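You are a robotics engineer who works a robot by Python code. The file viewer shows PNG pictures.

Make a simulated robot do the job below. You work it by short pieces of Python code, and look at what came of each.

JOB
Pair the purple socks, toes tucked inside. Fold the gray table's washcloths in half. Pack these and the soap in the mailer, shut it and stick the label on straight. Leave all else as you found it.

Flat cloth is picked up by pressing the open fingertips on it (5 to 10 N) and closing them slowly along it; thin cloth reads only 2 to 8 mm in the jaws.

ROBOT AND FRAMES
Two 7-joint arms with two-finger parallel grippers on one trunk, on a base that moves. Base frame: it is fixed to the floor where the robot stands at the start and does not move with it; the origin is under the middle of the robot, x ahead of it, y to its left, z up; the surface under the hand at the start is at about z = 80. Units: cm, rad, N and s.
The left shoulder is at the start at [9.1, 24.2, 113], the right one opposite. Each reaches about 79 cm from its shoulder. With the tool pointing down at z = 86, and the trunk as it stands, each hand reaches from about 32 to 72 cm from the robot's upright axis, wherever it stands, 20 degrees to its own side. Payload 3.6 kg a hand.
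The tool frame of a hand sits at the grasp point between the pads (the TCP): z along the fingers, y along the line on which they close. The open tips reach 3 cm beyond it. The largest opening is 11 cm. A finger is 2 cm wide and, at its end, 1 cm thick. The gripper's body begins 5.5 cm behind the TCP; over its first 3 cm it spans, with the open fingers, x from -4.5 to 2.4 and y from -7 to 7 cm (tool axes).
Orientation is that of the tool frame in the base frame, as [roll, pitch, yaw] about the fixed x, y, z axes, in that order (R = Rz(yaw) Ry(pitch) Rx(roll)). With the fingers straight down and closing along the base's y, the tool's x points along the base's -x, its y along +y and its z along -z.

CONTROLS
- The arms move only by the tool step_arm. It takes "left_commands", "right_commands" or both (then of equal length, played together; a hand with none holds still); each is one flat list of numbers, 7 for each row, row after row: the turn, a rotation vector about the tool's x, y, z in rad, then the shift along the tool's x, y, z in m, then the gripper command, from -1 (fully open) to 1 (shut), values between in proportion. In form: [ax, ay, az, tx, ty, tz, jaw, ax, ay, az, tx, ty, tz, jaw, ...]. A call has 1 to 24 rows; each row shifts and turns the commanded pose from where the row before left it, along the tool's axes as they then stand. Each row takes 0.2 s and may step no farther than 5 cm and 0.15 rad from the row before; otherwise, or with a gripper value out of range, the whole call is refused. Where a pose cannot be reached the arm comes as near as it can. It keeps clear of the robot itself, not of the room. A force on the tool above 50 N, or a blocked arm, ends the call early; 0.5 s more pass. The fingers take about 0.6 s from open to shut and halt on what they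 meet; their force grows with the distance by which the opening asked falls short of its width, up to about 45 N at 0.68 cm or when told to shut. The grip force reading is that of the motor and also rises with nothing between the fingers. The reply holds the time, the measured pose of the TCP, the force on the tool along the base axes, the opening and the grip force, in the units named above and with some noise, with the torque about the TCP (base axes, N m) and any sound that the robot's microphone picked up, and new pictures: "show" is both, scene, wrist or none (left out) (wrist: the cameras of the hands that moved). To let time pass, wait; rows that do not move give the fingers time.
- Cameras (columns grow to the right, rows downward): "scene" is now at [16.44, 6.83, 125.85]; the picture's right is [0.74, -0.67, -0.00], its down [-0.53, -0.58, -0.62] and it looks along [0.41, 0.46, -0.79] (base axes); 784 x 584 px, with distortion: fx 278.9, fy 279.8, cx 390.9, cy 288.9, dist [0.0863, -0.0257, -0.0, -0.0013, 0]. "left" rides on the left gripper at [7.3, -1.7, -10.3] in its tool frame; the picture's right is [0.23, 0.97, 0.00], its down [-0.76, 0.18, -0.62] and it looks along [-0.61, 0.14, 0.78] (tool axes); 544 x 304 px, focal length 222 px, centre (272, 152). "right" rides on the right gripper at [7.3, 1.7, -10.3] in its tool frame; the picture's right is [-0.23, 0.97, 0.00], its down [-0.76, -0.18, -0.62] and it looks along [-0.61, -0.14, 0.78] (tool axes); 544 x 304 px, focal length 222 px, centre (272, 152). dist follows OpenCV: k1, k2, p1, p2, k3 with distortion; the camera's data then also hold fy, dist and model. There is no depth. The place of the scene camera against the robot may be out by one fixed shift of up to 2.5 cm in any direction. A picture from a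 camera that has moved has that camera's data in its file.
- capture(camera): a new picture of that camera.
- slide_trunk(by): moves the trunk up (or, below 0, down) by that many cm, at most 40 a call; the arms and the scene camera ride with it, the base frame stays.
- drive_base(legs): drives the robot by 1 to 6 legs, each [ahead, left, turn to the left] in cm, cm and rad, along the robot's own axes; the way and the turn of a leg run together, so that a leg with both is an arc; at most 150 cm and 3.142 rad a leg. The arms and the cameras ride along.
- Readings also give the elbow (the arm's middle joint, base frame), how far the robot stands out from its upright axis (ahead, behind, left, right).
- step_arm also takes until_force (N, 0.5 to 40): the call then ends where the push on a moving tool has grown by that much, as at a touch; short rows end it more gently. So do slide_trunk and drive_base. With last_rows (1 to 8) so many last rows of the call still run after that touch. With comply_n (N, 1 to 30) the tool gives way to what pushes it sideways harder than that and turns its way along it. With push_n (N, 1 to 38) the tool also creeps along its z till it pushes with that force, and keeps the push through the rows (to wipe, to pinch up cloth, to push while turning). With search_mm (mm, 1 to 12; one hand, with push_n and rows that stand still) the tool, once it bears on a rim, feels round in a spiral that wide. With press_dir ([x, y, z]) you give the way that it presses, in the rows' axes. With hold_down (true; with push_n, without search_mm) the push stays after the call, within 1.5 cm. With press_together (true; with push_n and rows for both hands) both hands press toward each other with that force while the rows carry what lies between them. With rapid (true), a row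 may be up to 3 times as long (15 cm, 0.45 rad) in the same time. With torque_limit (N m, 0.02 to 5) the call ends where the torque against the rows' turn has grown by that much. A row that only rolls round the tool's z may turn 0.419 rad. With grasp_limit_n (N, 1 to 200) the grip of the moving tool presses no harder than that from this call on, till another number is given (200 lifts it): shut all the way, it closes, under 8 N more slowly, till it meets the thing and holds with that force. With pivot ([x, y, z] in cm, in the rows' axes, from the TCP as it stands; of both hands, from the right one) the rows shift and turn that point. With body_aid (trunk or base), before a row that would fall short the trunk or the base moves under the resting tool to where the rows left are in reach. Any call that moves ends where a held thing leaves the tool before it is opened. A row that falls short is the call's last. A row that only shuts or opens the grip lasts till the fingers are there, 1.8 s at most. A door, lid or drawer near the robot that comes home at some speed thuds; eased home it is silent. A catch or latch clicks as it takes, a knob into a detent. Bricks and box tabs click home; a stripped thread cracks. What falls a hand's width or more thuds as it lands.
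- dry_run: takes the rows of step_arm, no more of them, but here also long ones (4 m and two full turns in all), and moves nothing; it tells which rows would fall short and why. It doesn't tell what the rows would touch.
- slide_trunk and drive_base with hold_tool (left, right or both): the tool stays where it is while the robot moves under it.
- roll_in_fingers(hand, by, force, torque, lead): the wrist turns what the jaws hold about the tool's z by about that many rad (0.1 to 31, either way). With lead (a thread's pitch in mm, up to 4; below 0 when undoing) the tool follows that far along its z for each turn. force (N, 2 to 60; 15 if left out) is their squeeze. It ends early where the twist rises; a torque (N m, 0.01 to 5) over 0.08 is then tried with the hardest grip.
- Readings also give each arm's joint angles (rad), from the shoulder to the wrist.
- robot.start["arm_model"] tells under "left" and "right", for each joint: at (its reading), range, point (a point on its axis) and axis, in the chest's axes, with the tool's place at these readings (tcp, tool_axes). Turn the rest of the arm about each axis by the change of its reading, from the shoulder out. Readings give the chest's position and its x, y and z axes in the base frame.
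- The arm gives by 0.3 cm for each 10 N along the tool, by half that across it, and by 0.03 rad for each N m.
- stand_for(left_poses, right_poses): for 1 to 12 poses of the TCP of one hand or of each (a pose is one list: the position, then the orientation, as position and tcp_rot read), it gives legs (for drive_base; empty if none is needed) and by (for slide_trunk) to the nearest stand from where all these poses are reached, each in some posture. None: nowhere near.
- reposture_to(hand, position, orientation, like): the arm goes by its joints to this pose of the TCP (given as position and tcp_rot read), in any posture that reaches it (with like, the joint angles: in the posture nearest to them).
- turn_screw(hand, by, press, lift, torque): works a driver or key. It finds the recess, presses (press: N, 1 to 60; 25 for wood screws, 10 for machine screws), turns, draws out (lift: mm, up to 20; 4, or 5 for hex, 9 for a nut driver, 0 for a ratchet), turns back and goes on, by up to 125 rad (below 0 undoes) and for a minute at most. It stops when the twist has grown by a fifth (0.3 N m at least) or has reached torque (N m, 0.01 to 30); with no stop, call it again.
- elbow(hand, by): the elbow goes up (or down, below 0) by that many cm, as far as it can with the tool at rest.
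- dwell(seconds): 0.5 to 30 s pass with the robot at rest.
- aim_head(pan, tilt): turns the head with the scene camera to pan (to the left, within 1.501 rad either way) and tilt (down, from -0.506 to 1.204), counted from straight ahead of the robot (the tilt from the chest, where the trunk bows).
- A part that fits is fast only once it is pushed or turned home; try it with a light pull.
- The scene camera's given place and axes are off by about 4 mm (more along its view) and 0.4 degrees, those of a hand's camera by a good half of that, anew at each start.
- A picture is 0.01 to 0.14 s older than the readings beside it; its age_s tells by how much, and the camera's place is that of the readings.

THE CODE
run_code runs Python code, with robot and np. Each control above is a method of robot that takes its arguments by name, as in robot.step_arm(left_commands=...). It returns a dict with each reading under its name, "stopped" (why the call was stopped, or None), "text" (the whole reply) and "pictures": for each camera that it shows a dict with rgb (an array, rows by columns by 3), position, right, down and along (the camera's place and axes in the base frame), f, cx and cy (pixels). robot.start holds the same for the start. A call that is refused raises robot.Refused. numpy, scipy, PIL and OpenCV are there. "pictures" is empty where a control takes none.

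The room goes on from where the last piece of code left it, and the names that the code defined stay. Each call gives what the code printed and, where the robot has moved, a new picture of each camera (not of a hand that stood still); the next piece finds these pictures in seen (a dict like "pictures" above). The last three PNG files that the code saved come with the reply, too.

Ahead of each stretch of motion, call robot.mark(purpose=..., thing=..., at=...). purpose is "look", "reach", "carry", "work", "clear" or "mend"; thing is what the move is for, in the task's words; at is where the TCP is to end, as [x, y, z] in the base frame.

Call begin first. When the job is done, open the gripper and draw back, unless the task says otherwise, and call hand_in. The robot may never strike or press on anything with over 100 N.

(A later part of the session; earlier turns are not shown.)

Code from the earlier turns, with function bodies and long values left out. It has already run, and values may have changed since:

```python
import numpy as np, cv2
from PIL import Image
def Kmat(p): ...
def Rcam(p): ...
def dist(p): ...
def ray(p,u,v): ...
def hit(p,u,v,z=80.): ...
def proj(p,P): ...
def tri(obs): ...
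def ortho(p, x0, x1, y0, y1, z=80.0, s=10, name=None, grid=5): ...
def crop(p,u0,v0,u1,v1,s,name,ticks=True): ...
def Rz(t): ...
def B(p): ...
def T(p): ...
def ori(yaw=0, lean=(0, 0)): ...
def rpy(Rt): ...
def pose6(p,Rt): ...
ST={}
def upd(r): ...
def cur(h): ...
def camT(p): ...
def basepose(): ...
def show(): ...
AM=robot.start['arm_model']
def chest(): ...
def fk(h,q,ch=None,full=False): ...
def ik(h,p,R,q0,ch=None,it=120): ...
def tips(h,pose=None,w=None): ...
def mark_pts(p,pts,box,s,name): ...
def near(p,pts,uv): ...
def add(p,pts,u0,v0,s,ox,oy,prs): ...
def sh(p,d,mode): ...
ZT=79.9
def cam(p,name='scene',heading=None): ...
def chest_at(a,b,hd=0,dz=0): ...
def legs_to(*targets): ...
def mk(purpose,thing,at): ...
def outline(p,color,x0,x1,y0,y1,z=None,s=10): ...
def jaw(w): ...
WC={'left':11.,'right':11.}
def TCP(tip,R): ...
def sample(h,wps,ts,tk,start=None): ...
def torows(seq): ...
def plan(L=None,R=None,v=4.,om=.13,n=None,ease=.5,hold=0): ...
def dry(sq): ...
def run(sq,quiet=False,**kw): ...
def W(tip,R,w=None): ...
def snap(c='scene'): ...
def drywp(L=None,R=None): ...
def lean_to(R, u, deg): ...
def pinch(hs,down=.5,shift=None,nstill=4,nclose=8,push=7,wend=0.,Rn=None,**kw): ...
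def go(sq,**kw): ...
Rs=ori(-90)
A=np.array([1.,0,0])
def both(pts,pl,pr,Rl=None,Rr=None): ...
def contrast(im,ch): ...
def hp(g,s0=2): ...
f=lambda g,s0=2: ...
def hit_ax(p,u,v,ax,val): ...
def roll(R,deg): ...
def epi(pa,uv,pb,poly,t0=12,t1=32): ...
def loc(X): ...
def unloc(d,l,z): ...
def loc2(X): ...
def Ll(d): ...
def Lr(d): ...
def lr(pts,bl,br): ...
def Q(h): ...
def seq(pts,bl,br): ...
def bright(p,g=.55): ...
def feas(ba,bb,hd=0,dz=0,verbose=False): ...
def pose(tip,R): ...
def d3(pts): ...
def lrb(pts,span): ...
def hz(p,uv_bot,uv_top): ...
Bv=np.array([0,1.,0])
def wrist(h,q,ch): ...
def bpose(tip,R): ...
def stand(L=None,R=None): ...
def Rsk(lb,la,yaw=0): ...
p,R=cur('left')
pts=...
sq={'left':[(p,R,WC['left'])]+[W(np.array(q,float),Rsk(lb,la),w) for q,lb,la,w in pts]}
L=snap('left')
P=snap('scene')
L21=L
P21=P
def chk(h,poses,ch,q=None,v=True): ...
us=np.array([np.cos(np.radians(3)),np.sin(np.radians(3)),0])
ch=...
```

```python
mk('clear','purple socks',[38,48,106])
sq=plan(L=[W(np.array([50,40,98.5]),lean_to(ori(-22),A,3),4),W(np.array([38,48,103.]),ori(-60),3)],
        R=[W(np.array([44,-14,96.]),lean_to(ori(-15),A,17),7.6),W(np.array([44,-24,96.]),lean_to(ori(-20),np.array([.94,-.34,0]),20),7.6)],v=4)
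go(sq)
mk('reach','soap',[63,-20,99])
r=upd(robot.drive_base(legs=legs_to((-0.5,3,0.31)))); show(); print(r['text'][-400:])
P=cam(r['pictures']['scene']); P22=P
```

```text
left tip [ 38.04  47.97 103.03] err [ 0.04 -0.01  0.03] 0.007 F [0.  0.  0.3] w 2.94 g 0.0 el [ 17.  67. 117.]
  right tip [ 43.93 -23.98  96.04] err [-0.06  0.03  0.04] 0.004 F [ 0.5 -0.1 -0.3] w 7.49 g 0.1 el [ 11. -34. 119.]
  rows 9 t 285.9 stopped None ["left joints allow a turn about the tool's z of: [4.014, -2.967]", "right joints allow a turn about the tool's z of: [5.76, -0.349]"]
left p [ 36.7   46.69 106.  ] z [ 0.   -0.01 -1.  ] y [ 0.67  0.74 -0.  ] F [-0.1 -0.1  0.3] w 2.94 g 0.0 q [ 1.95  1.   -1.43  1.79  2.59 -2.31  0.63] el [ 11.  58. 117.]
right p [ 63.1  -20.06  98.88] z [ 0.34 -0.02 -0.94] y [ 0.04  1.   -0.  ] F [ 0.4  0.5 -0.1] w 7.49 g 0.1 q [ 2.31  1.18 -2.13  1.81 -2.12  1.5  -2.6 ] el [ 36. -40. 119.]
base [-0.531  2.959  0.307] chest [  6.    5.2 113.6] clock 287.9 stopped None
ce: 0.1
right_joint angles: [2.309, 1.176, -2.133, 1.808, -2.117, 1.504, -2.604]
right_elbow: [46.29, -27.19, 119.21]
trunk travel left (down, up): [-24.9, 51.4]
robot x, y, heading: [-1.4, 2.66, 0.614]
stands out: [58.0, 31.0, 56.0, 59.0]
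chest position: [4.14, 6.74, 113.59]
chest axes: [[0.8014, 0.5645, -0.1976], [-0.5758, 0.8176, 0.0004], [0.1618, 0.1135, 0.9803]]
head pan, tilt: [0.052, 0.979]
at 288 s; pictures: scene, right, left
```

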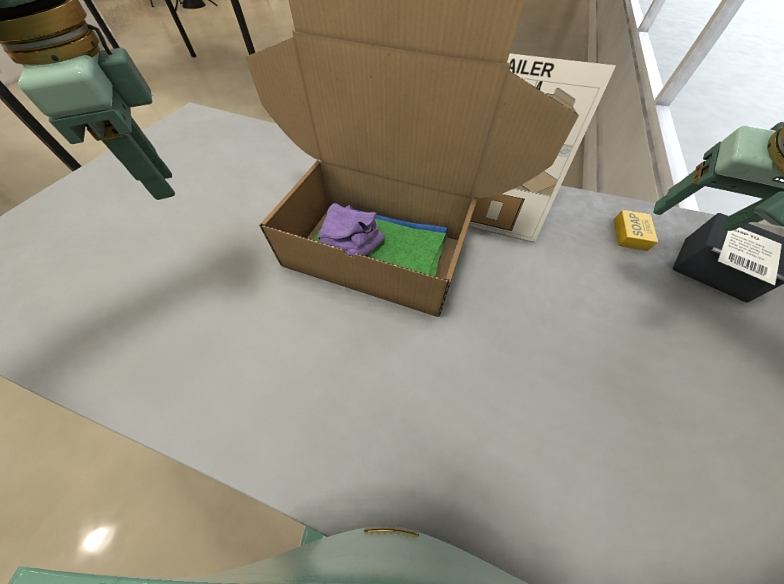

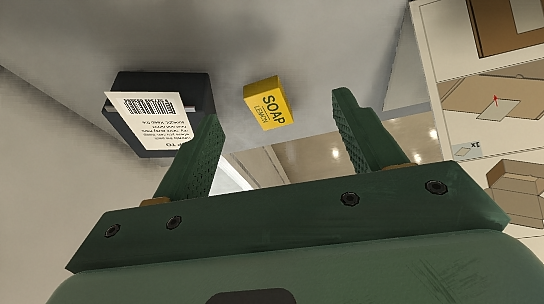

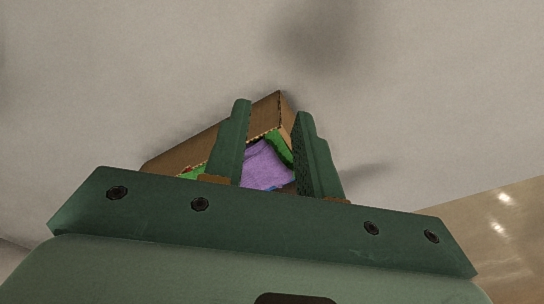

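```python
R22=snap('right'); P22=snap('scene')
crop(R22,90,55,310,170,6.5,'a.png'); crop(P22,600,195,784,315,7.5,'b.png')
im=np.rot90(R22['rgb'][:260,390:],2); Image.fromarray(cv2.resize(np.ascontiguousarray(im),None,fx=4.5,fy=4.5,interpolation=cv2.INTER_CUBIC)).save('c.png')
```

```text
at 288 s; pictures: a.png, b.png, c.png
```

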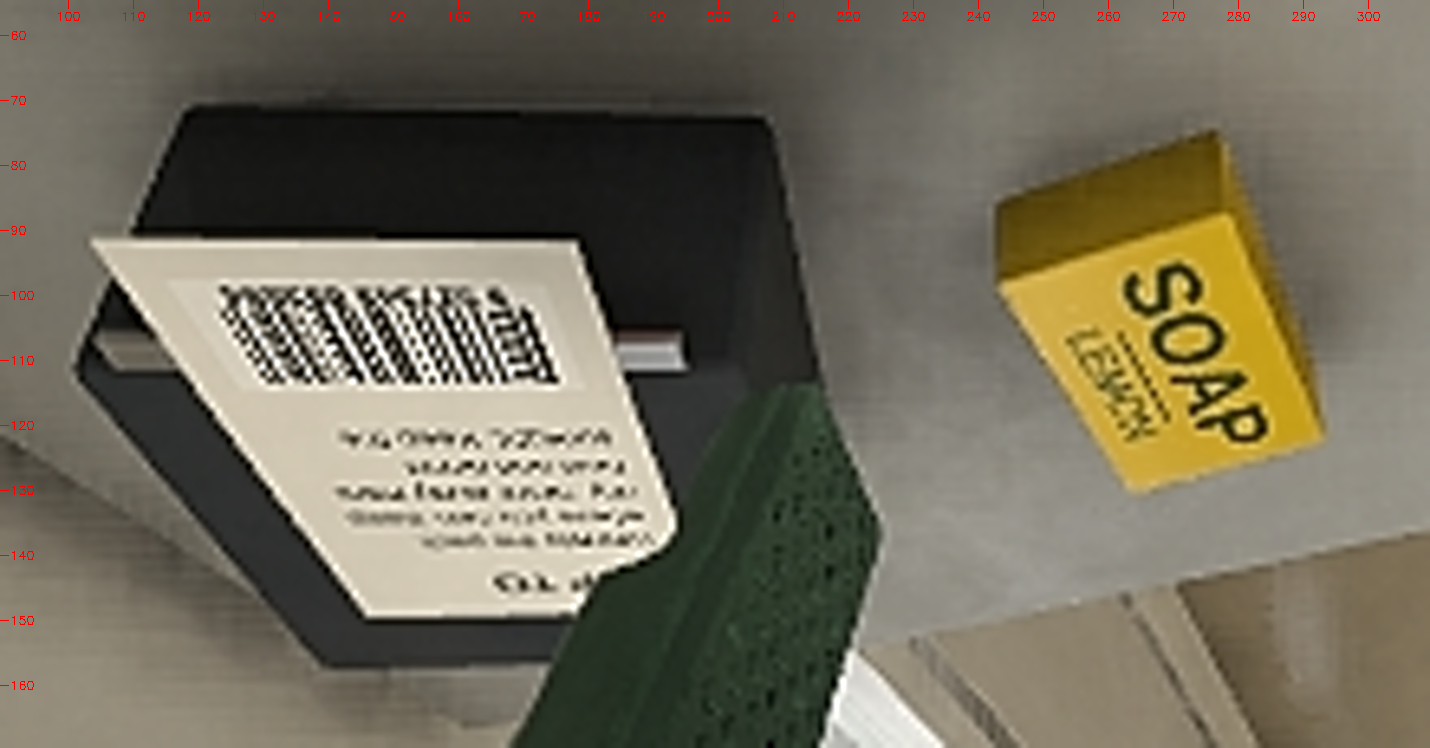

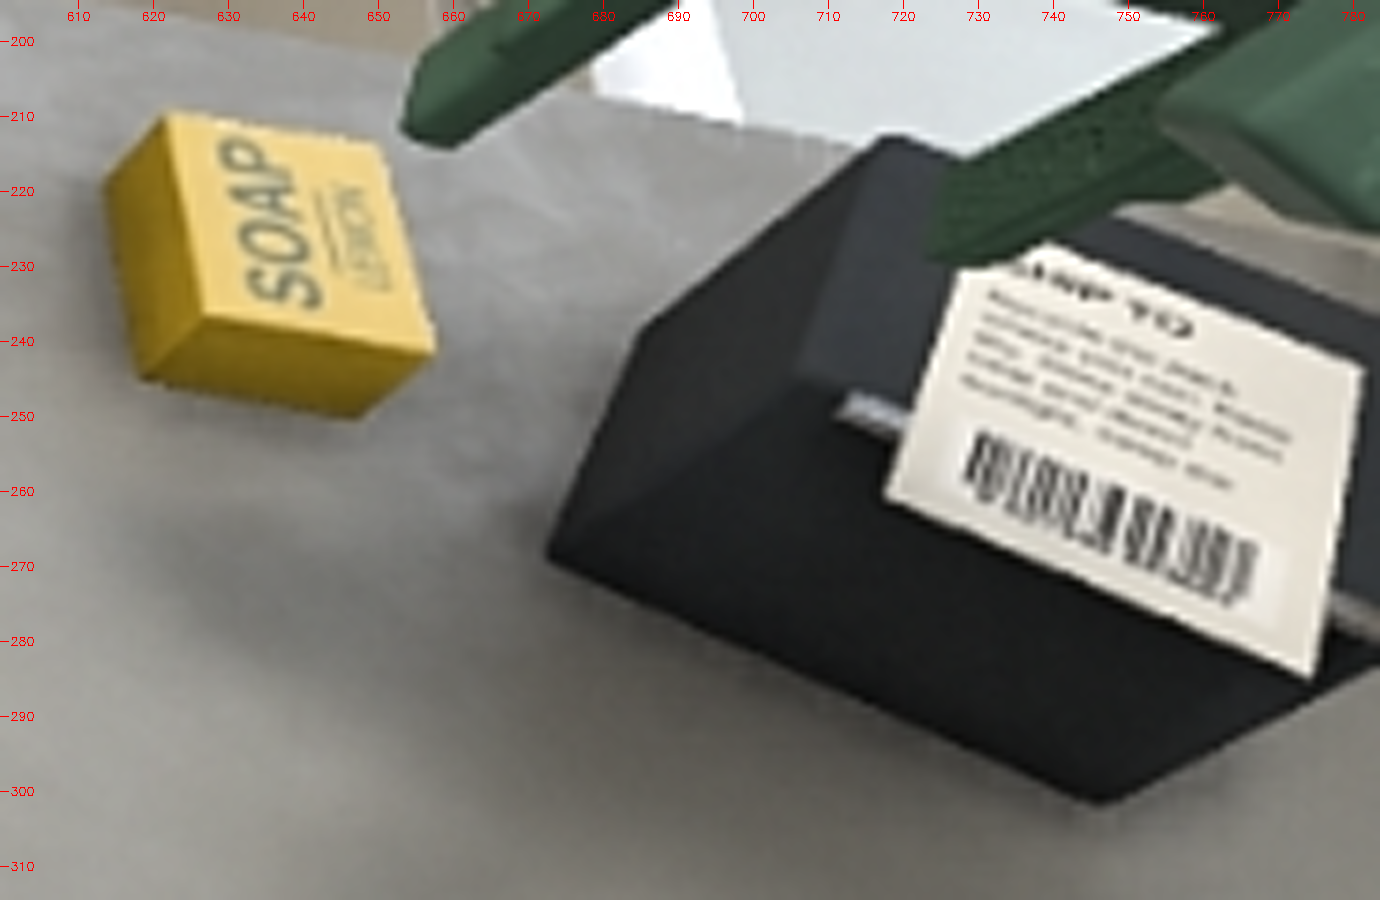

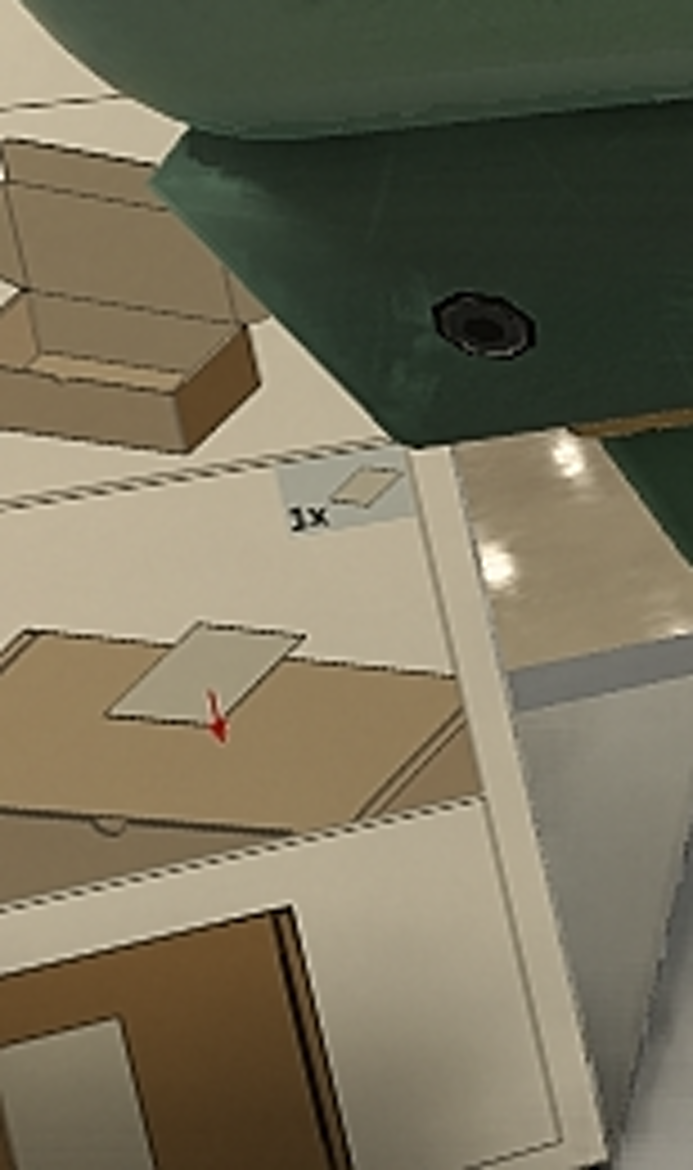

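```python
for n,a,b in [('soap NL',(278.7,87),(626.7,236.3)),('soap NR',(243,98),(657.7,241.5)),('soap FL',(293.7,122),(622,209.5)),('soap FR',(263.5,130.7),(650,213.5)),
  ('lab NL',(178.5,91.5),(717.3,261)),('lab NR',(103,91.2),(774.5,285.2)),('lab FR',(145.7,150),(781.7,244)),('bar L front',(194.7,106),(711,250.5)),('disp bot L',(208,72.5),(672.3,268.5)),('disp bot R',(118,71),(746,302))]:
    X,e=tri([(R22,*a),(P22,*b)]); z=82.5 if n[:4]=='soap' else (87.1 if n[:3] in('lab','bar') else ZT)
    print(n,X.round(2),np.round(e,2),hit(R22,*a,z).round(2)[:2],hit(P22,*b,z).round(2)[:2])
```

```text
soap NL [ 74.35 -20.79  81.95] [0.02 0.02] [ 73.83 -20.74] [ 73.67 -20.41]
soap NR [ 74.64 -26.2   82.02] [0.05 0.05] [ 74.15 -26.05] [ 74.06 -25.79]
soap FL [ 82.27 -20.11  82.29] [0.05 0.05] [ 81.93 -20.1 ] [ 82.05 -19.98]
soap FR [ 83.21 -25.67  81.96] [0.07 0.07] [ 82.43 -25.5 ] [ 82.51 -25.25]
lab NL [ 67.44 -31.22  86.27] [0.04 0.04] [ 66.84 -30.62] [ 66.37 -30.38]
lab NR [ 64.89 -38.7   86.19] [0.03 0.03] [ 64.35 -37.79] [ 63.8  -37.55]
lab FR [ 76.69 -43.44  85.65] [0. 0.] [ 74.99 -41.62] [ 74.57 -41.53]
bar L front [ 70.22 -30.99  85.99] [0.1 0.1] [ 69.33 -30.19] [ 68.68 -29.93]
disp bot L [ 70.7  -29.87  79.62] [0.01 0.01] [ 70.51 -29.75] [ 70.39 -29.62]
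disp bot R [ 67.02 -41.28  79.17] [0.05 0.05] [ 66.64 -40.7 ] [ 66.24 -40.42]
at 288 s; pictures: none, as the robot has not moved
```

```python
ok=None
for yw,ln in ((2,22),(0,22),(-2,22),(-3,24)):
    u=np.array([np.cos(np.radians(yw)),np.sin(np.radians(yw)),0]); Rso=lean_to(ori(yw),u,ln); ps=np.array([78.2,-23.1,80.75])
    sq=plan(R=[W(np.array([71.5,-22,91.]),Rso,7.6),W(ps-5*Rso[:,2],Rso,7.6),W(ps,Rso,7.6)],v=3.0,ease=.7)
    t=robot.dry_run(right_commands=torows(sq['right']))['text']; print(yw,ln,t)
    if 'every row' in t: ok=sq; break
if ok:
    mk('reach','soap',TCP(ps,Rso))
    run(ok)
    p,R=ok['right'][-1][:2]
    r=run({'right':[(cur('right')[0],cur('right')[1],7.6),(p,R,0)]},grasp_limit_n=15,show='both')
```

```text
2 22 every row is in reach
  right tip [ 78.12 -23.13  80.76] err [-0.07 -0.03  0.02] 0.006 F [ 0.6  0.1 -0.1] w 7.49 g 0.0 el [ 44. -30. 111.]
  rows 8 t 289.8 stopped None ["right joints allow a turn about the tool's z of: [6.109, 0.0]"]
  right tip [ 78.29 -23.03  80.79] err [0.08 0.06 0.04] 0.007 F [0.6 0.3 0.2] w 5.69 g 0.1 el [ 44. -30. 111.]
  rows 1 t 291.2 stopped None ["right joints allow a turn about the tool's z of: [6.109, 0.0]"]
at 291 s; pictures: scene, right
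```

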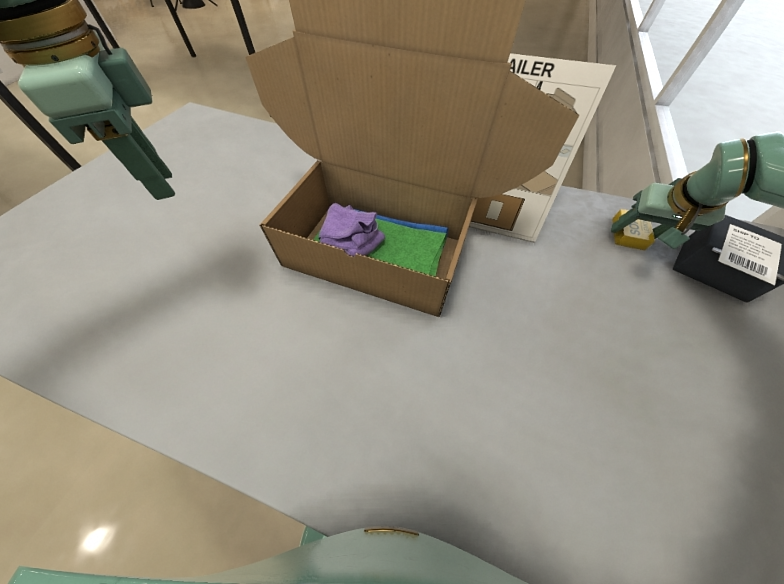

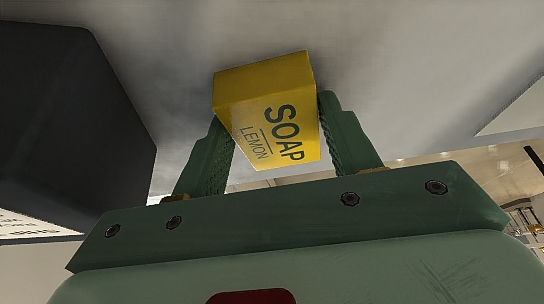

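```python
r=upd(robot.dwell(seconds=0.5)); print(ST['right_gripper_width'],ST['right_grasp_force'],ST['clock'])
```

```text
5.46 12.9 291.8
at 292 s; pictures: scene
```

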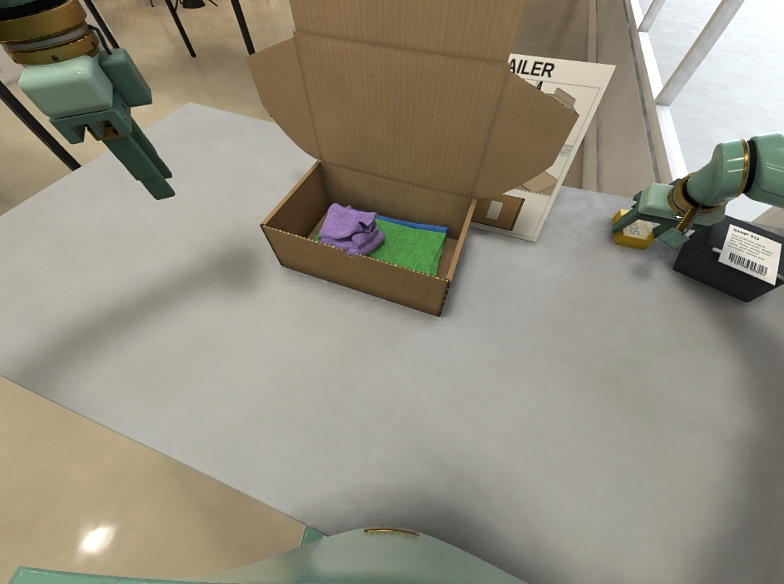

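```python
HA,HZ=64.3,91.2; CB={'left':42.5,'right':11.2}; SG={'left':1,'right':-1}
def lidf(phi):
    p=np.radians(phi); return np.array([-np.sin(p),0,np.cos(p)]),np.array([-np.cos(p),0,-np.sin(p)])
def wingpose(h,al,phi,t,x=8.3,y=13.6,back=0,off=0):
    u,n=lidf(phi); s=SG[h]; a=np.radians(al); t=np.radians(t)
    w=s*Bv*np.cos(a)+n*np.sin(a); m=n*np.cos(a)-s*Bv*np.sin(a)
    f=-(u*np.cos(t)+w*np.sin(t)); yy=-m; R=np.stack([np.cross(yy,f),yy,f],1)
    return np.array([HA,CB[h],HZ])+u*y+w*x-back*f+off*m,R
print(wingpose('left',0,0,0)[1].round(2),Rs.round(2))
for ba in (0,1.5):
  ch=chest_at(ba,26.9,0); print('BASE',ba)
  for h in ('left','right'):
    pre=[((50,55,106),ori(-80))] if h=='left' else [((54,19,96),lean_to(ori(0),A,20)),((52,8,104),ori(-50))]
    chk(h,pre+[wingpose(h,0,0,35,back=5)]+[wingpose(h,al,ph,35) for al,ph in ((0,0),(30,0),(60,0),(95,0),(95,20),(92,35),(91,50))]+[wingpose(h,91,50,35,back=5)],ch)
```

```text
[[ 0.  1. -0.]
 [ 1. -0. -0.]
 [-0.  0. -1.]] [[-0.  1.  0.]
 [ 1.  0.  0.]
 [ 0.  0. -1.]]
BASE 0
   left [ 50  55 106] e 0.0 0.0 q [ 1.99  0.91 -1.39  1.71  2.7  -2.44  0.4 ] marg 0.16 4 d 43.7 el [ 30.  74. 118.]
   left [ 64.3  53.7 108.9] e 0.0 0.0 q [ 1.85  0.52 -0.98  0.61  2.65 -2.43 -0.39] marg 0.21 4 d 59.0 el [ 37.  64. 117.]
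   left [ 64.3  50.8 104.8] e 0.0 0.0 q [ 1.72  0.55 -0.95  0.81  2.54 -2.25 -0.41] marg 0.32 4 d 57.4 el [ 37.  65. 113.]
   left [ 60.2  49.7 104.8] e 0.0 0.0 q [ 1.58  0.88 -0.96  1.56  2.22 -1.77  0.16] marg 0.64 4 d 46.8 el [ 31.  73. 110.]
   left [ 57.1  46.6 104.8] e 0.0 0.0 q [ 1.66  0.93 -1.1   1.96  1.88 -1.68  0.98] marg 0.56 3 d 38.4 el [ 30.  74. 112.]
   left [ 56.   41.8 104.8] e 0.0 0.0 q [ 1.91  0.67 -1.41  2.01  1.85 -2.03  2.06] marg 0.5 3 d 37.1 el [ 35.  68. 117.]
   left [ 51.9  41.8 101.2] e 0.0 0.0 q [ 1.79  0.74 -1.56  2.42  1.38 -2.12  2.43] marg 0.09 3 d 26.7 el [ 34.  70. 114.]
   left [49.7 42.2 97.6] e 1.95 0.018 q [ 1.63  0.71 -1.81  2.47  0.84 -2.21  2.58] marg 0.04 3 d 25.3 el [ 34.  69. 109.]
   left [48.5 42.4 93.6] e 0.0 0.0 q [ 1.46  0.71 -2.06  2.44  0.34 -2.36  2.73] marg 0.07 3 d 26.2 el [ 33.  69. 104.]
   left [43.6 42.3 94. ] e 1.93 0.034 q [ 0.96  0.75 -1.72  2.47 -0.08 -2.22  2.33] marg 0.04 3 d 25.3 el [26. 70. 95.]
   right [54 19 96] e 0.0 0.0 q [ 2.16  0.41 -1.92  1.84 -2.05  1.47 -2.14] marg 0.65 2 d 41.0 el [ 37.  -8. 123.]
   right [ 52   8 104] e 0.0 0.0 q [ 2.29  0.63 -1.89  1.64 -1.75  1.87 -1.93] marg 0.67 2 d 45.1 el [ 33. -14. 126.]
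   right [ 64.3   0.  108.9] e 0.0 0.0 q [ 2.09  0.55 -1.82  0.63 -1.44  2.07 -2.11] marg 0.6 3 d 58.8 el [ 36. -12. 121.]
   right [ 64.3   2.9 104.8] e 0.0 0.0 q [ 2.02  0.6  -1.75  0.82 -1.39  1.87 -1.93] marg 0.79 3 d 57.3 el [ 36. -13. 119.]
   right [ 60.2   4.  104.8] e 0.0 0.0 q [ 2.07  0.94 -1.69  1.56 -1.51  1.35 -0.85] marg 0.87 2 d 46.7 el [ 29. -21. 119.]
   right [ 57.1   7.  104.8] e 0.0 0.0 q [ 2.19  0.96 -1.77  1.96 -1.94  1.26  0.17] marg 0.56 3 d 38.4 el [ 28. -22. 121.]
   right [ 56.   11.9 104.8] e 0.0 0.0 q [ 2.27  0.64 -1.84  2.01 -2.29  1.63  1.  ] marg 0.51 3 d 37.3 el [ 33. -14. 125.]
   right [ 51.9  11.9 101.2] e 0.0 0.0 q [ 2.41  0.55 -2.19  2.41 -2.82  1.61  1.64] marg 0.04 4 d 27.0 el [ 32. -12. 128.]
   right [49.7 11.5 97.6] e 3.7 0.12 q [ 2.67 -0.15 -2.53  2.47 -2.82  1.57  2.43] marg 0.04 2 d 25.3 el [ 30.   9. 136.]
   right [48.5 11.3 93.6] e 6.35 0.261 q [ 2.6  -0.36 -2.53  2.47 -2.82  1.83  2.53] marg 0.04 1 d 25.3 el [ 30.  15. 133.]
   right [43.6 11.4 94. ] e 5.73 0.288 q [ 2.56 -0.36 -2.53  2.47 -2.82  1.88  2.51] marg 0.04 1 d 25.3 el [ 31.  15. 132.]
BASE 1.5
   left [ 50  55 106] e 0.0 0.0 q [ 2.    0.94 -1.39  1.78  2.72 -2.43  0.42] marg 0.14 4 d 42.3 el [ 31.  74. 118.]
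   left [ 64.3  53.7 108.9] e 0.0 0.0 q [ 1.81  0.6  -1.    0.8   2.69 -2.38 -0.33] marg 0.17 4 d 57.6 el [ 38.  66. 116.]
   left [ 64.3  50.8 104.8] e 0.0 0.0 q [ 1.69  0.62 -0.96  0.95  2.56 -2.22 -0.36] marg 0.3 4 d 56.0 el [ 37.  67. 112.]
   left [ 60.2  49.7 104.8] e 0.0 0.0 q [ 1.56  0.92 -0.95  1.63  2.23 -1.76  0.19] marg 0.63 4 d 45.4 el [ 31.  74. 110.]
   left [ 57.1  46.6 104.8] e 0.0 0.0 q [ 1.66  0.96 -1.1   2.02  1.89 -1.69  1.02] marg 0.49 3 d 36.9 el [ 31.  75. 112.]
   left [ 56.   41.8 104.8] e 0.0 0.0 q [ 1.93  0.68 -1.41  2.07  1.88 -2.05  2.11] marg 0.44 3 d 35.7 el [ 36.  68. 117.]
   left [ 51.9  41.8 101.2] e 0.0 0.0 q [ 1.82  0.74 -1.58  2.47  1.42 -2.17  2.51] marg 0.04 3 d 25.4 el [ 36.  70. 114.]
   left [49.7 42.2 97.6] e 3.1 0.031 q [ 1.79  0.63 -1.99  2.47  0.95 -2.28  2.79] marg 0.04 3 d 25.3 el [ 37.  67. 112.]
   left [48.5 42.4 93.6] e 0.07 0.001 q [ 1.54  0.65 -2.19  2.47  0.51 -2.56  2.95] marg 0.04 3 d 25.3 el [ 36.  68. 105.]
   left [43.6 42.3 94. ] e 2.5 0.046 q [ 1.01  0.71 -1.83  2.47 -0.01 -2.38  2.47] marg 0.04 3 d 25.3 el [29. 69. 95.]
   right [54 19 96] e 0.0 0.0 q [ 2.16  0.42 -1.91  1.9  -2.07  1.49 -2.09] marg 0.61 3 d 39.7 el [ 38.  -8. 123.]
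   right [ 52   8 104] e 0.0 0.0 q [ 2.3   0.66 -1.88  1.71 -1.76  1.88 -1.88] marg 0.67 0 d 43.7 el [ 34. -15. 125.]
   right [ 64.3   0.  108.9] e 0.0 0.0 q [ 2.11  0.65 -1.78  0.81 -1.43  2.   -2.  ] marg 0.78 3 d 57.4 el [ 36. -14. 121.]
   right [ 64.3   2.9 104.8] e 0.0 0.0 q [ 2.02  0.68 -1.73  0.96 -1.4   1.82 -1.85] marg 0.84 2 d 55.9 el [ 36. -15. 119.]
   right [ 60.2   4.  104.8] e 0.0 0.0 q [ 2.07  0.98 -1.68  1.64 -1.53  1.34 -0.81] marg 0.88 3 d 45.3 el [ 30. -22. 119.]
   right [ 57.1   7.  104.8] e 0.0 0.0 q [ 2.19  0.99 -1.75  2.02 -1.96  1.29  0.2 ] marg 0.49 3 d 36.9 el [ 29. -22. 120.]
   right [ 56.   11.9 104.8] e 0.0 0.0 q [ 2.27  0.65 -1.81  2.06 -2.31  1.67  1.01] marg 0.45 3 d 35.9 el [ 34. -14. 125.]
   right [ 51.9  11.9 101.2] e 0.0 0.0 q [ 2.44  0.54 -2.21  2.46 -2.82  1.64  1.68] marg 0.04 4 d 25.6 el [ 34. -12. 129.]
   right [49.7 11.5 97.6] e 3.78 0.117 q [ 2.66 -0.2  -2.53  2.47 -2.82  1.6   2.47] marg 0.04 2 d 25.3 el [ 32.  10. 135.]
   right [48.5 11.3 93.6] e 5.87 0.27 q [ 2.59 -0.36 -2.53  2.47 -2.82  1.85  2.52] marg 0.04 1 d 25.3 el [ 32.  15. 132.]
   right [43.6 11.4 94. ] e 6.2 0.3 q [ 2.54 -0.36 -2.53  2.47 -2.82  1.9   2.51] marg 0.04 1 d 25.3 el [ 33.  15. 131.]
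at 292 s; pictures: none, as the robot has not moved
```

```python
def ik2(h,p,R,q0,ch,it=25):
    rg=np.array(AM[h]['range']); q,e,er=ik(h,p,R,q0,ch)
    for k in range(it):
        P,Rr,pts,axs=fk(h,q,ch,True)
        J=np.array([np.r_[np.cross(a,P-x)/30,a] for a,x in zip(axs,pts)]).T
        nv=np.linalg.svd(J)[2][-1]
        g=np.exp(-(q-rg[:,0])/.25)-np.exp(-(rg[:,1]-q)/.25)
        st=np.clip((g@nv)*.15,-.04,.04)
        if abs(st)<2e-3 and e<.01: break
        q,e,er=ik(h,p,R,q+st*nv,ch,30)
    return q,e,er
def chk(h,poses,ch,q=None,v=True):
    q=Q(h) if q is None else q; rg=np.array(AM[h]['range'])
    for tip,R in poses:
        q,e,er=ik2(h,TCP(np.array(tip,float),R),R,q,ch); pts=fk(h,q,ch,True)[2]
        m=np.minimum(q-rg[:,0],rg[:,1]-q)
        if v: print('  ',h,np.round(tip,1),'e',round(e,2),round(er,3),'q',q.round(2),'marg',m.min().round(2),m.argmin(),'d',np.linalg.norm(pts[5]-pts[1]).round(1),'el',pts[3].round(0))
    return q
for ba in (-2.5,):
    ch=chest_at(ba,26.9,0); print('BASE',ba)
    h='left'; t=35
    chk(h,[((50,55,106),ori(-80)),wingpose(h,8,0,t,back=4)]+[wingpose(h,al,ph,t) for al,ph in ((8,0),(30,0),(60,0),(95,0),(95,15),(93,25),(92,35),(91,50))]+[wingpose(h,91,50,t,back=4)],ch)
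    h='right'; t=15
    chk(h,[((54,19,96),lean_to(ori(0),A,20)),((52,8,104),ori(-50)),wingpose(h,8,0,t,back=4)]+[wingpose(h,al,ph,t) for al,ph in ((8,0),(30,0),(60,0),(95,0),(95,15),(93,25),(92,35))]+[wingpose(h,92,35,t,back=4)],ch)
```

```text
BASE -2.5
   left [ 50  55 106] e 0.0 0.0 q [ 2.12  0.85 -1.59  1.6   2.63 -2.27  0.19] marg 0.23 4 d 46.1 el [ 28.  72. 121.]
   left [ 62.8  53.  108.1] e 0.0 0.0 q [ 1.8   0.57 -0.98  0.76  2.53 -2.24 -0.34] marg 0.34 4 d 57.9 el [ 34.  66. 115.]
   left [ 63.1  50.7 104.8] e 0.0 0.0 q [ 1.69  0.55 -0.88  0.86  2.41 -2.17 -0.33] marg 0.46 4 d 57.0 el [ 34.  65. 112.]
   left [ 60.2  49.7 104.8] e 0.0 0.0 q [ 1.57  0.79 -0.9   1.43  2.19 -1.83  0.13] marg 0.67 4 d 49.2 el [ 30.  71. 110.]
   left [ 57.1  46.6 104.8] e 0.0 0.0 q [ 1.62  0.87 -1.05  1.85  1.86 -1.72  0.93] marg 0.66 3 d 40.8 el [ 29.  73. 111.]
   left [ 56.   41.8 104.8] e 0.0 0.0 q [ 1.86  0.63 -1.36  1.91  1.81 -2.02  1.97] marg 0.6 3 d 39.4 el [ 33.  67. 116.]
   left [ 52.8  41.8 102.2] e 0.0 0.0 q [ 1.77  0.72 -1.44  2.25  1.45 -2.03  2.22] marg 0.26 3 d 31.2 el [ 32.  69. 113.]
   left [ 51.   42.1 100. ] e 0.0 0.0 q [ 1.62  0.77 -1.49  2.41  1.13 -2.08  2.29] marg 0.11 3 d 27.1 el [ 31.  70. 109.]
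   left [49.7 42.2 97.6] e 0.0 0.0 q [ 1.39  0.78 -1.52  2.47  0.72 -2.11  2.29] marg 0.04 3 d 25.4 el [ 29.  71. 104.]
   left [48.5 42.4 93.6] e 0.0 0.0 q [ 1.13  0.79 -1.65  2.38  0.04 -1.99  2.28] marg 0.14 3 d 27.9 el [26. 71. 98.]
   left [44.6 42.3 93.9] e 0.25 0.004 q [ 0.48  0.71 -1.09  2.47 -0.32 -1.68  1.76] marg 0.04 3 d 25.3 el [15. 69. 89.]
   right [54 19 96] e 0.0 0.0 q [ 2.11  0.4  -1.88  1.73 -2.07  1.5  -2.23] marg 0.68 2 d 43.3 el [ 35.  -7. 122.]
   right [ 52   8 104] e 0.0 0.0 q [ 2.21  0.59 -1.81  1.52 -1.86  1.96 -2.02] marg 0.76 2 d 47.5 el [ 32. -13. 124.]
   right [ 63.    2.  108.7] e 0.0 0.0 q [ 2.13  0.43 -1.77  0.7  -1.79  2.08 -1.84] marg 0.66 3 d 58.4 el [ 34.  -8. 123.]
   right [ 63.1   3.  104.8] e 0.0 0.0 q [ 2.06  0.47 -1.73  0.81 -1.78  1.97 -1.72] marg 0.78 3 d 57.4 el [ 35.  -9. 121.]
   right [ 60.2   4.  104.8] e 0.0 0.0 q [ 2.07  0.65 -1.65  1.23 -1.84  1.83 -1.03] marg 0.9 0 d 52.4 el [ 32. -14. 121.]
   right [ 57.1   7.  104.8] e 0.0 0.0 q [ 2.08  0.69 -1.61  1.53 -1.99  1.8  -0.24] marg 0.88 4 d 47.4 el [ 31. -15. 121.]
   right [ 56.   11.9 104.8] e 0.0 0.0 q [ 2.11  0.53 -1.64  1.56 -2.12  1.9   0.51] marg 0.74 4 d 46.7 el [ 34. -11. 122.]
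   right [ 52.8  11.9 102.2] e 0.0 0.0 q [ 2.12  0.67 -1.71  2.   -2.33  1.71  0.92] marg 0.52 3 d 37.5 el [ 32. -15. 122.]
   right [ 51.   11.6 100. ] e 0.0 0.0 q [ 2.18  0.71 -1.89  2.22 -2.53  1.59  1.19] marg 0.29 3 d 32.0 el [ 30. -16. 122.]
   right [49.7 11.5 97.6] e 0.0 0.0 q [ 2.33  0.61 -2.21  2.38 -2.82  1.5   1.59] marg 0.05 4 d 27.8 el [ 30. -13. 126.]
   right [ 46.6  11.5 100.2] e 0.24 0.004 q [ 2.51  0.56 -2.27  2.47 -2.69  1.46  1.69] marg 0.04 3 d 25.3 el [ 28. -12. 130.]
at 292 s; pictures: none, as the robot has not moved
```

```python
def Ry_(yw,ln):
    return lean_to(ori(yw),np.array([np.cos(np.radians(yw)),np.sin(np.radians(yw)),0]),ln)
mk('carry','soap',[55.5,18.9,86.3])
wp=[((76,-22.7,85.5),2,22),((68,-19,94),0,22),((57,-6,97.5),0,21),((54,10,97),0,20),((55,18.5,93),0,18),((56.3,18.9,85.2),0,17)]
sq=plan(R=[W(np.array(p,float),Ry_(y,l)) for p,y,l in wp],v=3.9,ease=.6)
go(sq)
r=run(plan(R=[W(np.array([56.4,18.9,82.4]),Ry_(0,17))],v=.5,ease=0),until_force=2.0,show='both')
```

```text
right tip [56.16 18.83 85.02] err [-0.15 -0.06 -0.18] 0.002 F [ 0.7  0.7 -1. ] w 5.46 g 12.3 el [ 45.  -8. 115.]
  rows 20 t 296.3 stopped None ["right joints allow a turn about the tool's z of: [5.236, -1.047]"]
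  right tip [56.3  18.89 83.11] err [-0.1  -0.01  0.71] 0.002 F [-0.2  0.1  0.6] w 5.46 g 12.0 el [ 45.  -8. 114.]
  rows 6 t 298.0 stopped stopped in row 6 (right hand): the force on the tool changed by as much as was asked; the commanded pose now lies on the row's line, as far along as the tool got ["right joints allow a turn about the tool's z of: [5.236, -1.047]", "stopped in row 6 (right hand): the force on the tool changed by as much as was asked; the commanded pose now lies on the row's line, as far along as the tool got"]
at 298 s; pictures: scene, right
```

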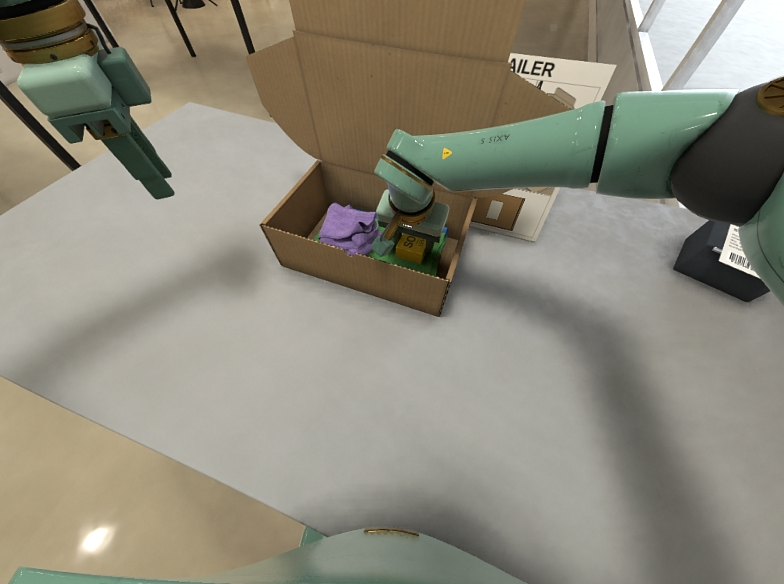

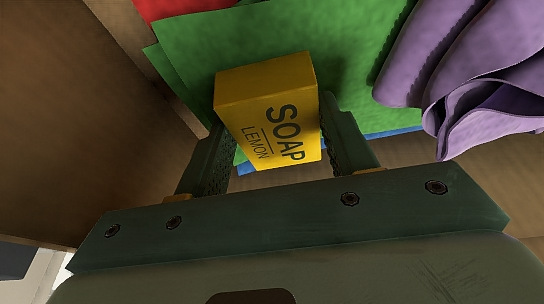

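```python
p,R=cur('right')
mk('clear','soap',[54,-3,111])
s0=[(p,R,0),(p,R,6.9),(p,R,6.9),(p,R,6.9)]
WC['right']=6.9
sq=plan(R=[W(np.array([55.8,18.9,87.]),Ry_(0,16),6.9),W(np.array([54.5,18.5,94.]),Ry_(-4,13),6.9),W(np.array([52.5,13,101.]),Ry_(-25,8),6),W(np.array([52.5,4,106.]),Ry_(-52,3),5),W(np.array([54,-3,108.]),ori(-72),5)],v=4)
sq['right']=s0+sq['right'][1:]
go(sq)
mk('reach','mailer lid wings',[49,4,111])
r=upd(robot.drive_base(legs=legs_to((-1.5,26.9,0)))); show()
P=cam(r['pictures']['scene']); P23=P
Image.fromarray(P['rgb']).resize((1568,1168),Image.BICUBIC).save('a.png')
```

```text
right tip [ 54.07  -3.08 107.96] err [ 0.08 -0.09 -0.04] 0.005 F [0.4 0.3 0.1] w 4.97 g 0.0 el [ 41. -29. 126.]
  rows 17 t 302.2 stopped None ["right joints allow a turn about the tool's z of: [4.887, -1.571]"]
left p [ 46.66  58.09 105.98] z [-0.   -0.01 -1.  ] y [ 0.86  0.51 -0.  ] F [0.1 0.3 0.3] w 2.94 g 0.1 q [ 1.95  1.   -1.43  1.79  2.59 -2.31  0.63] el [ 26.  76. 117.]
right p [ 48.84   5.44 110.95] z [-0. -0. -1.] y [ 1.    0.02 -0.  ] F [ 0.6  0.1 -0.3] w 4.97 g 0.0 q [ 2.37  0.73 -1.87  1.66 -1.8   2.02 -1.37] el [ 29. -15. 127.]
base [-2.0670e+00  2.7333e+01  8.0000e-03] chest [  5.2  27.4 113.5] clock 304.3 stopped None
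at 304 s; pictures: scene, right, left, a.png
```

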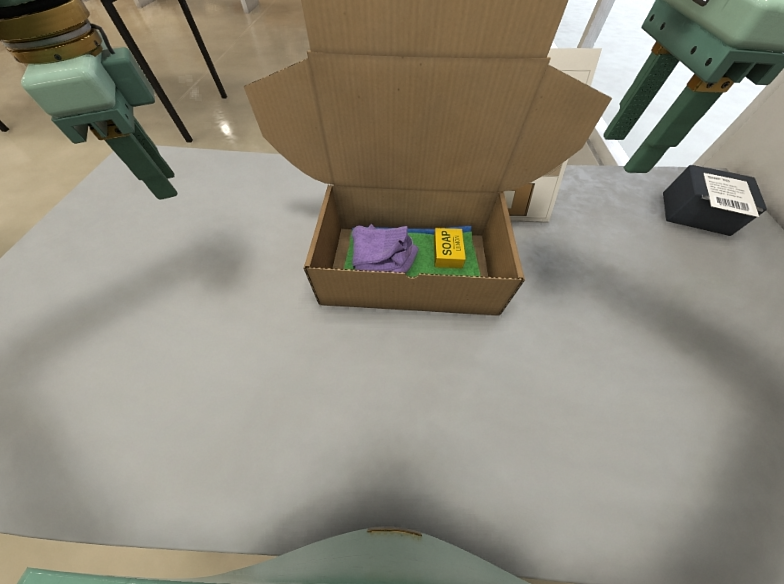

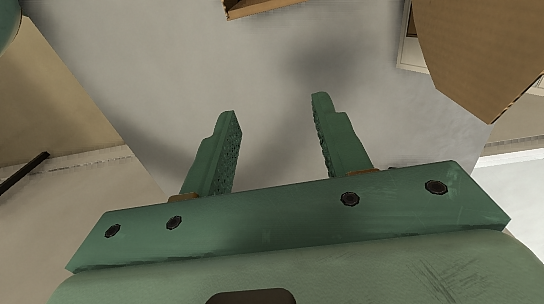

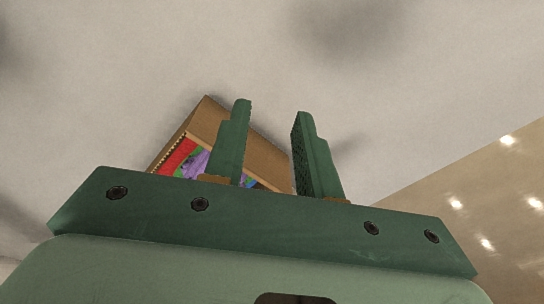

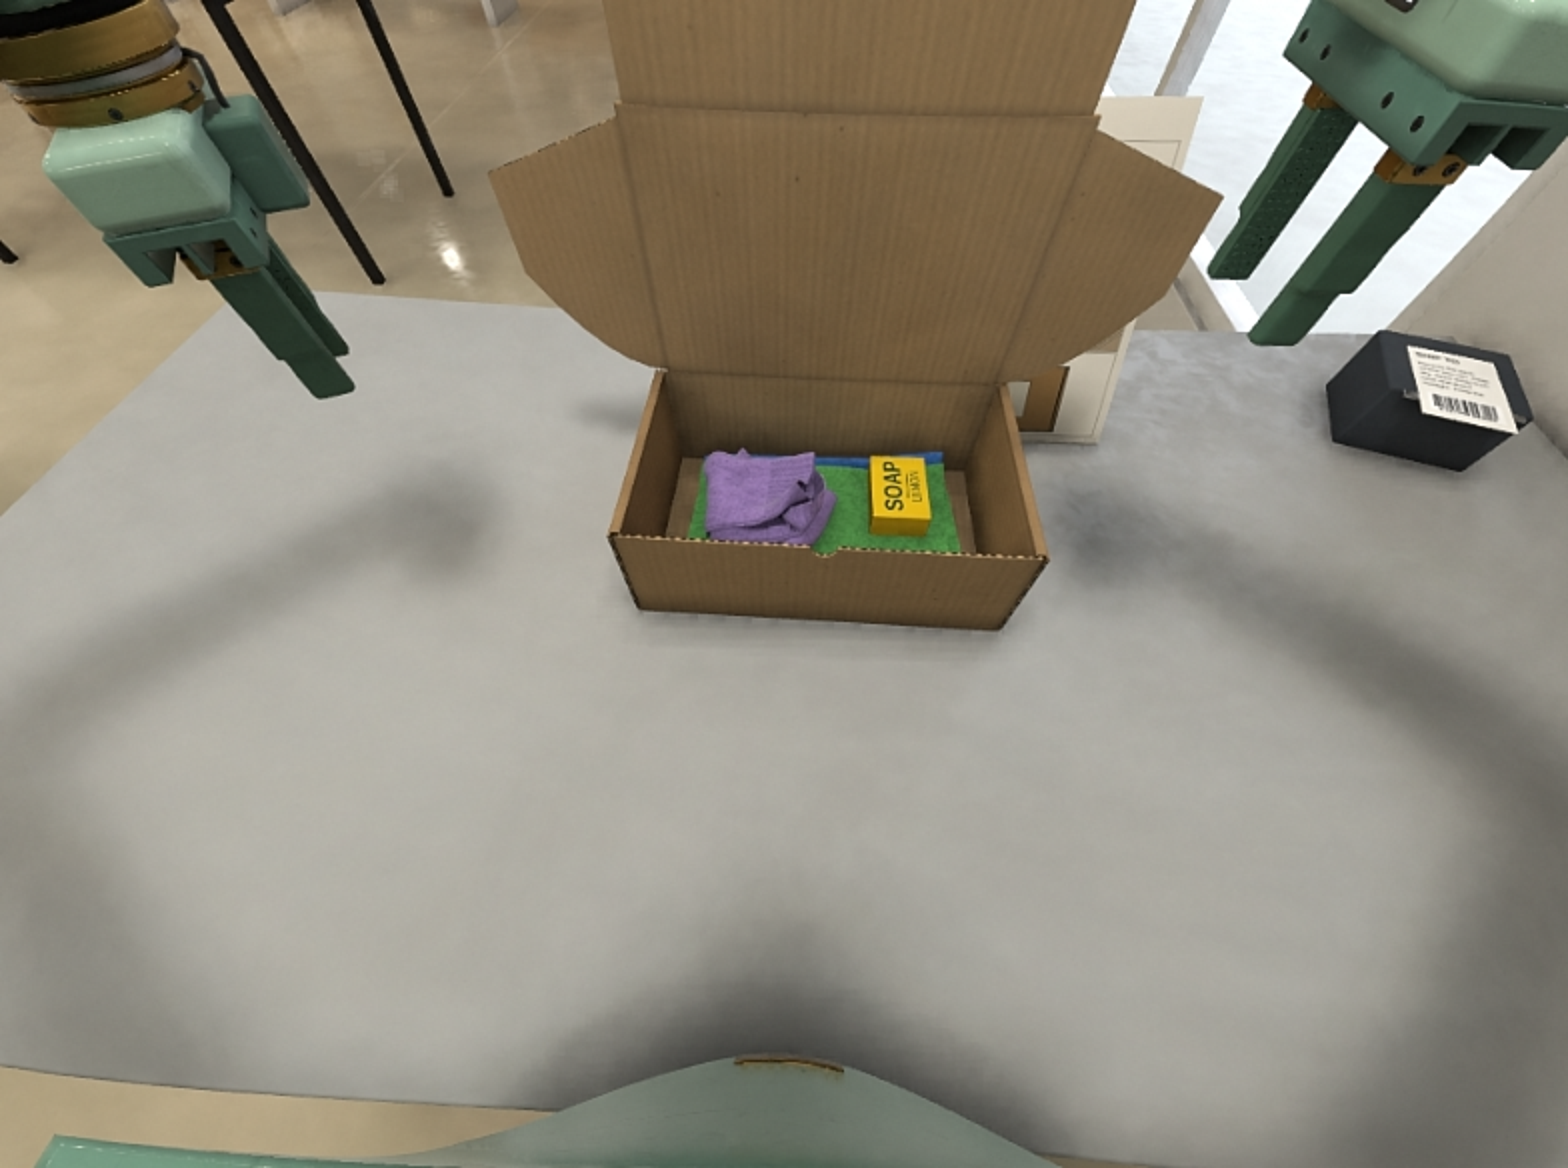

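```python
R23=snap('right')
crop(P23,235,35,400,200,6,'a.png'); crop(P23,470,35,635,205,6,'b.png'); crop(R23,380,0,544,140,6,'c.png')
```

```text
at 304 s; pictures: a.png, b.png, c.png
```

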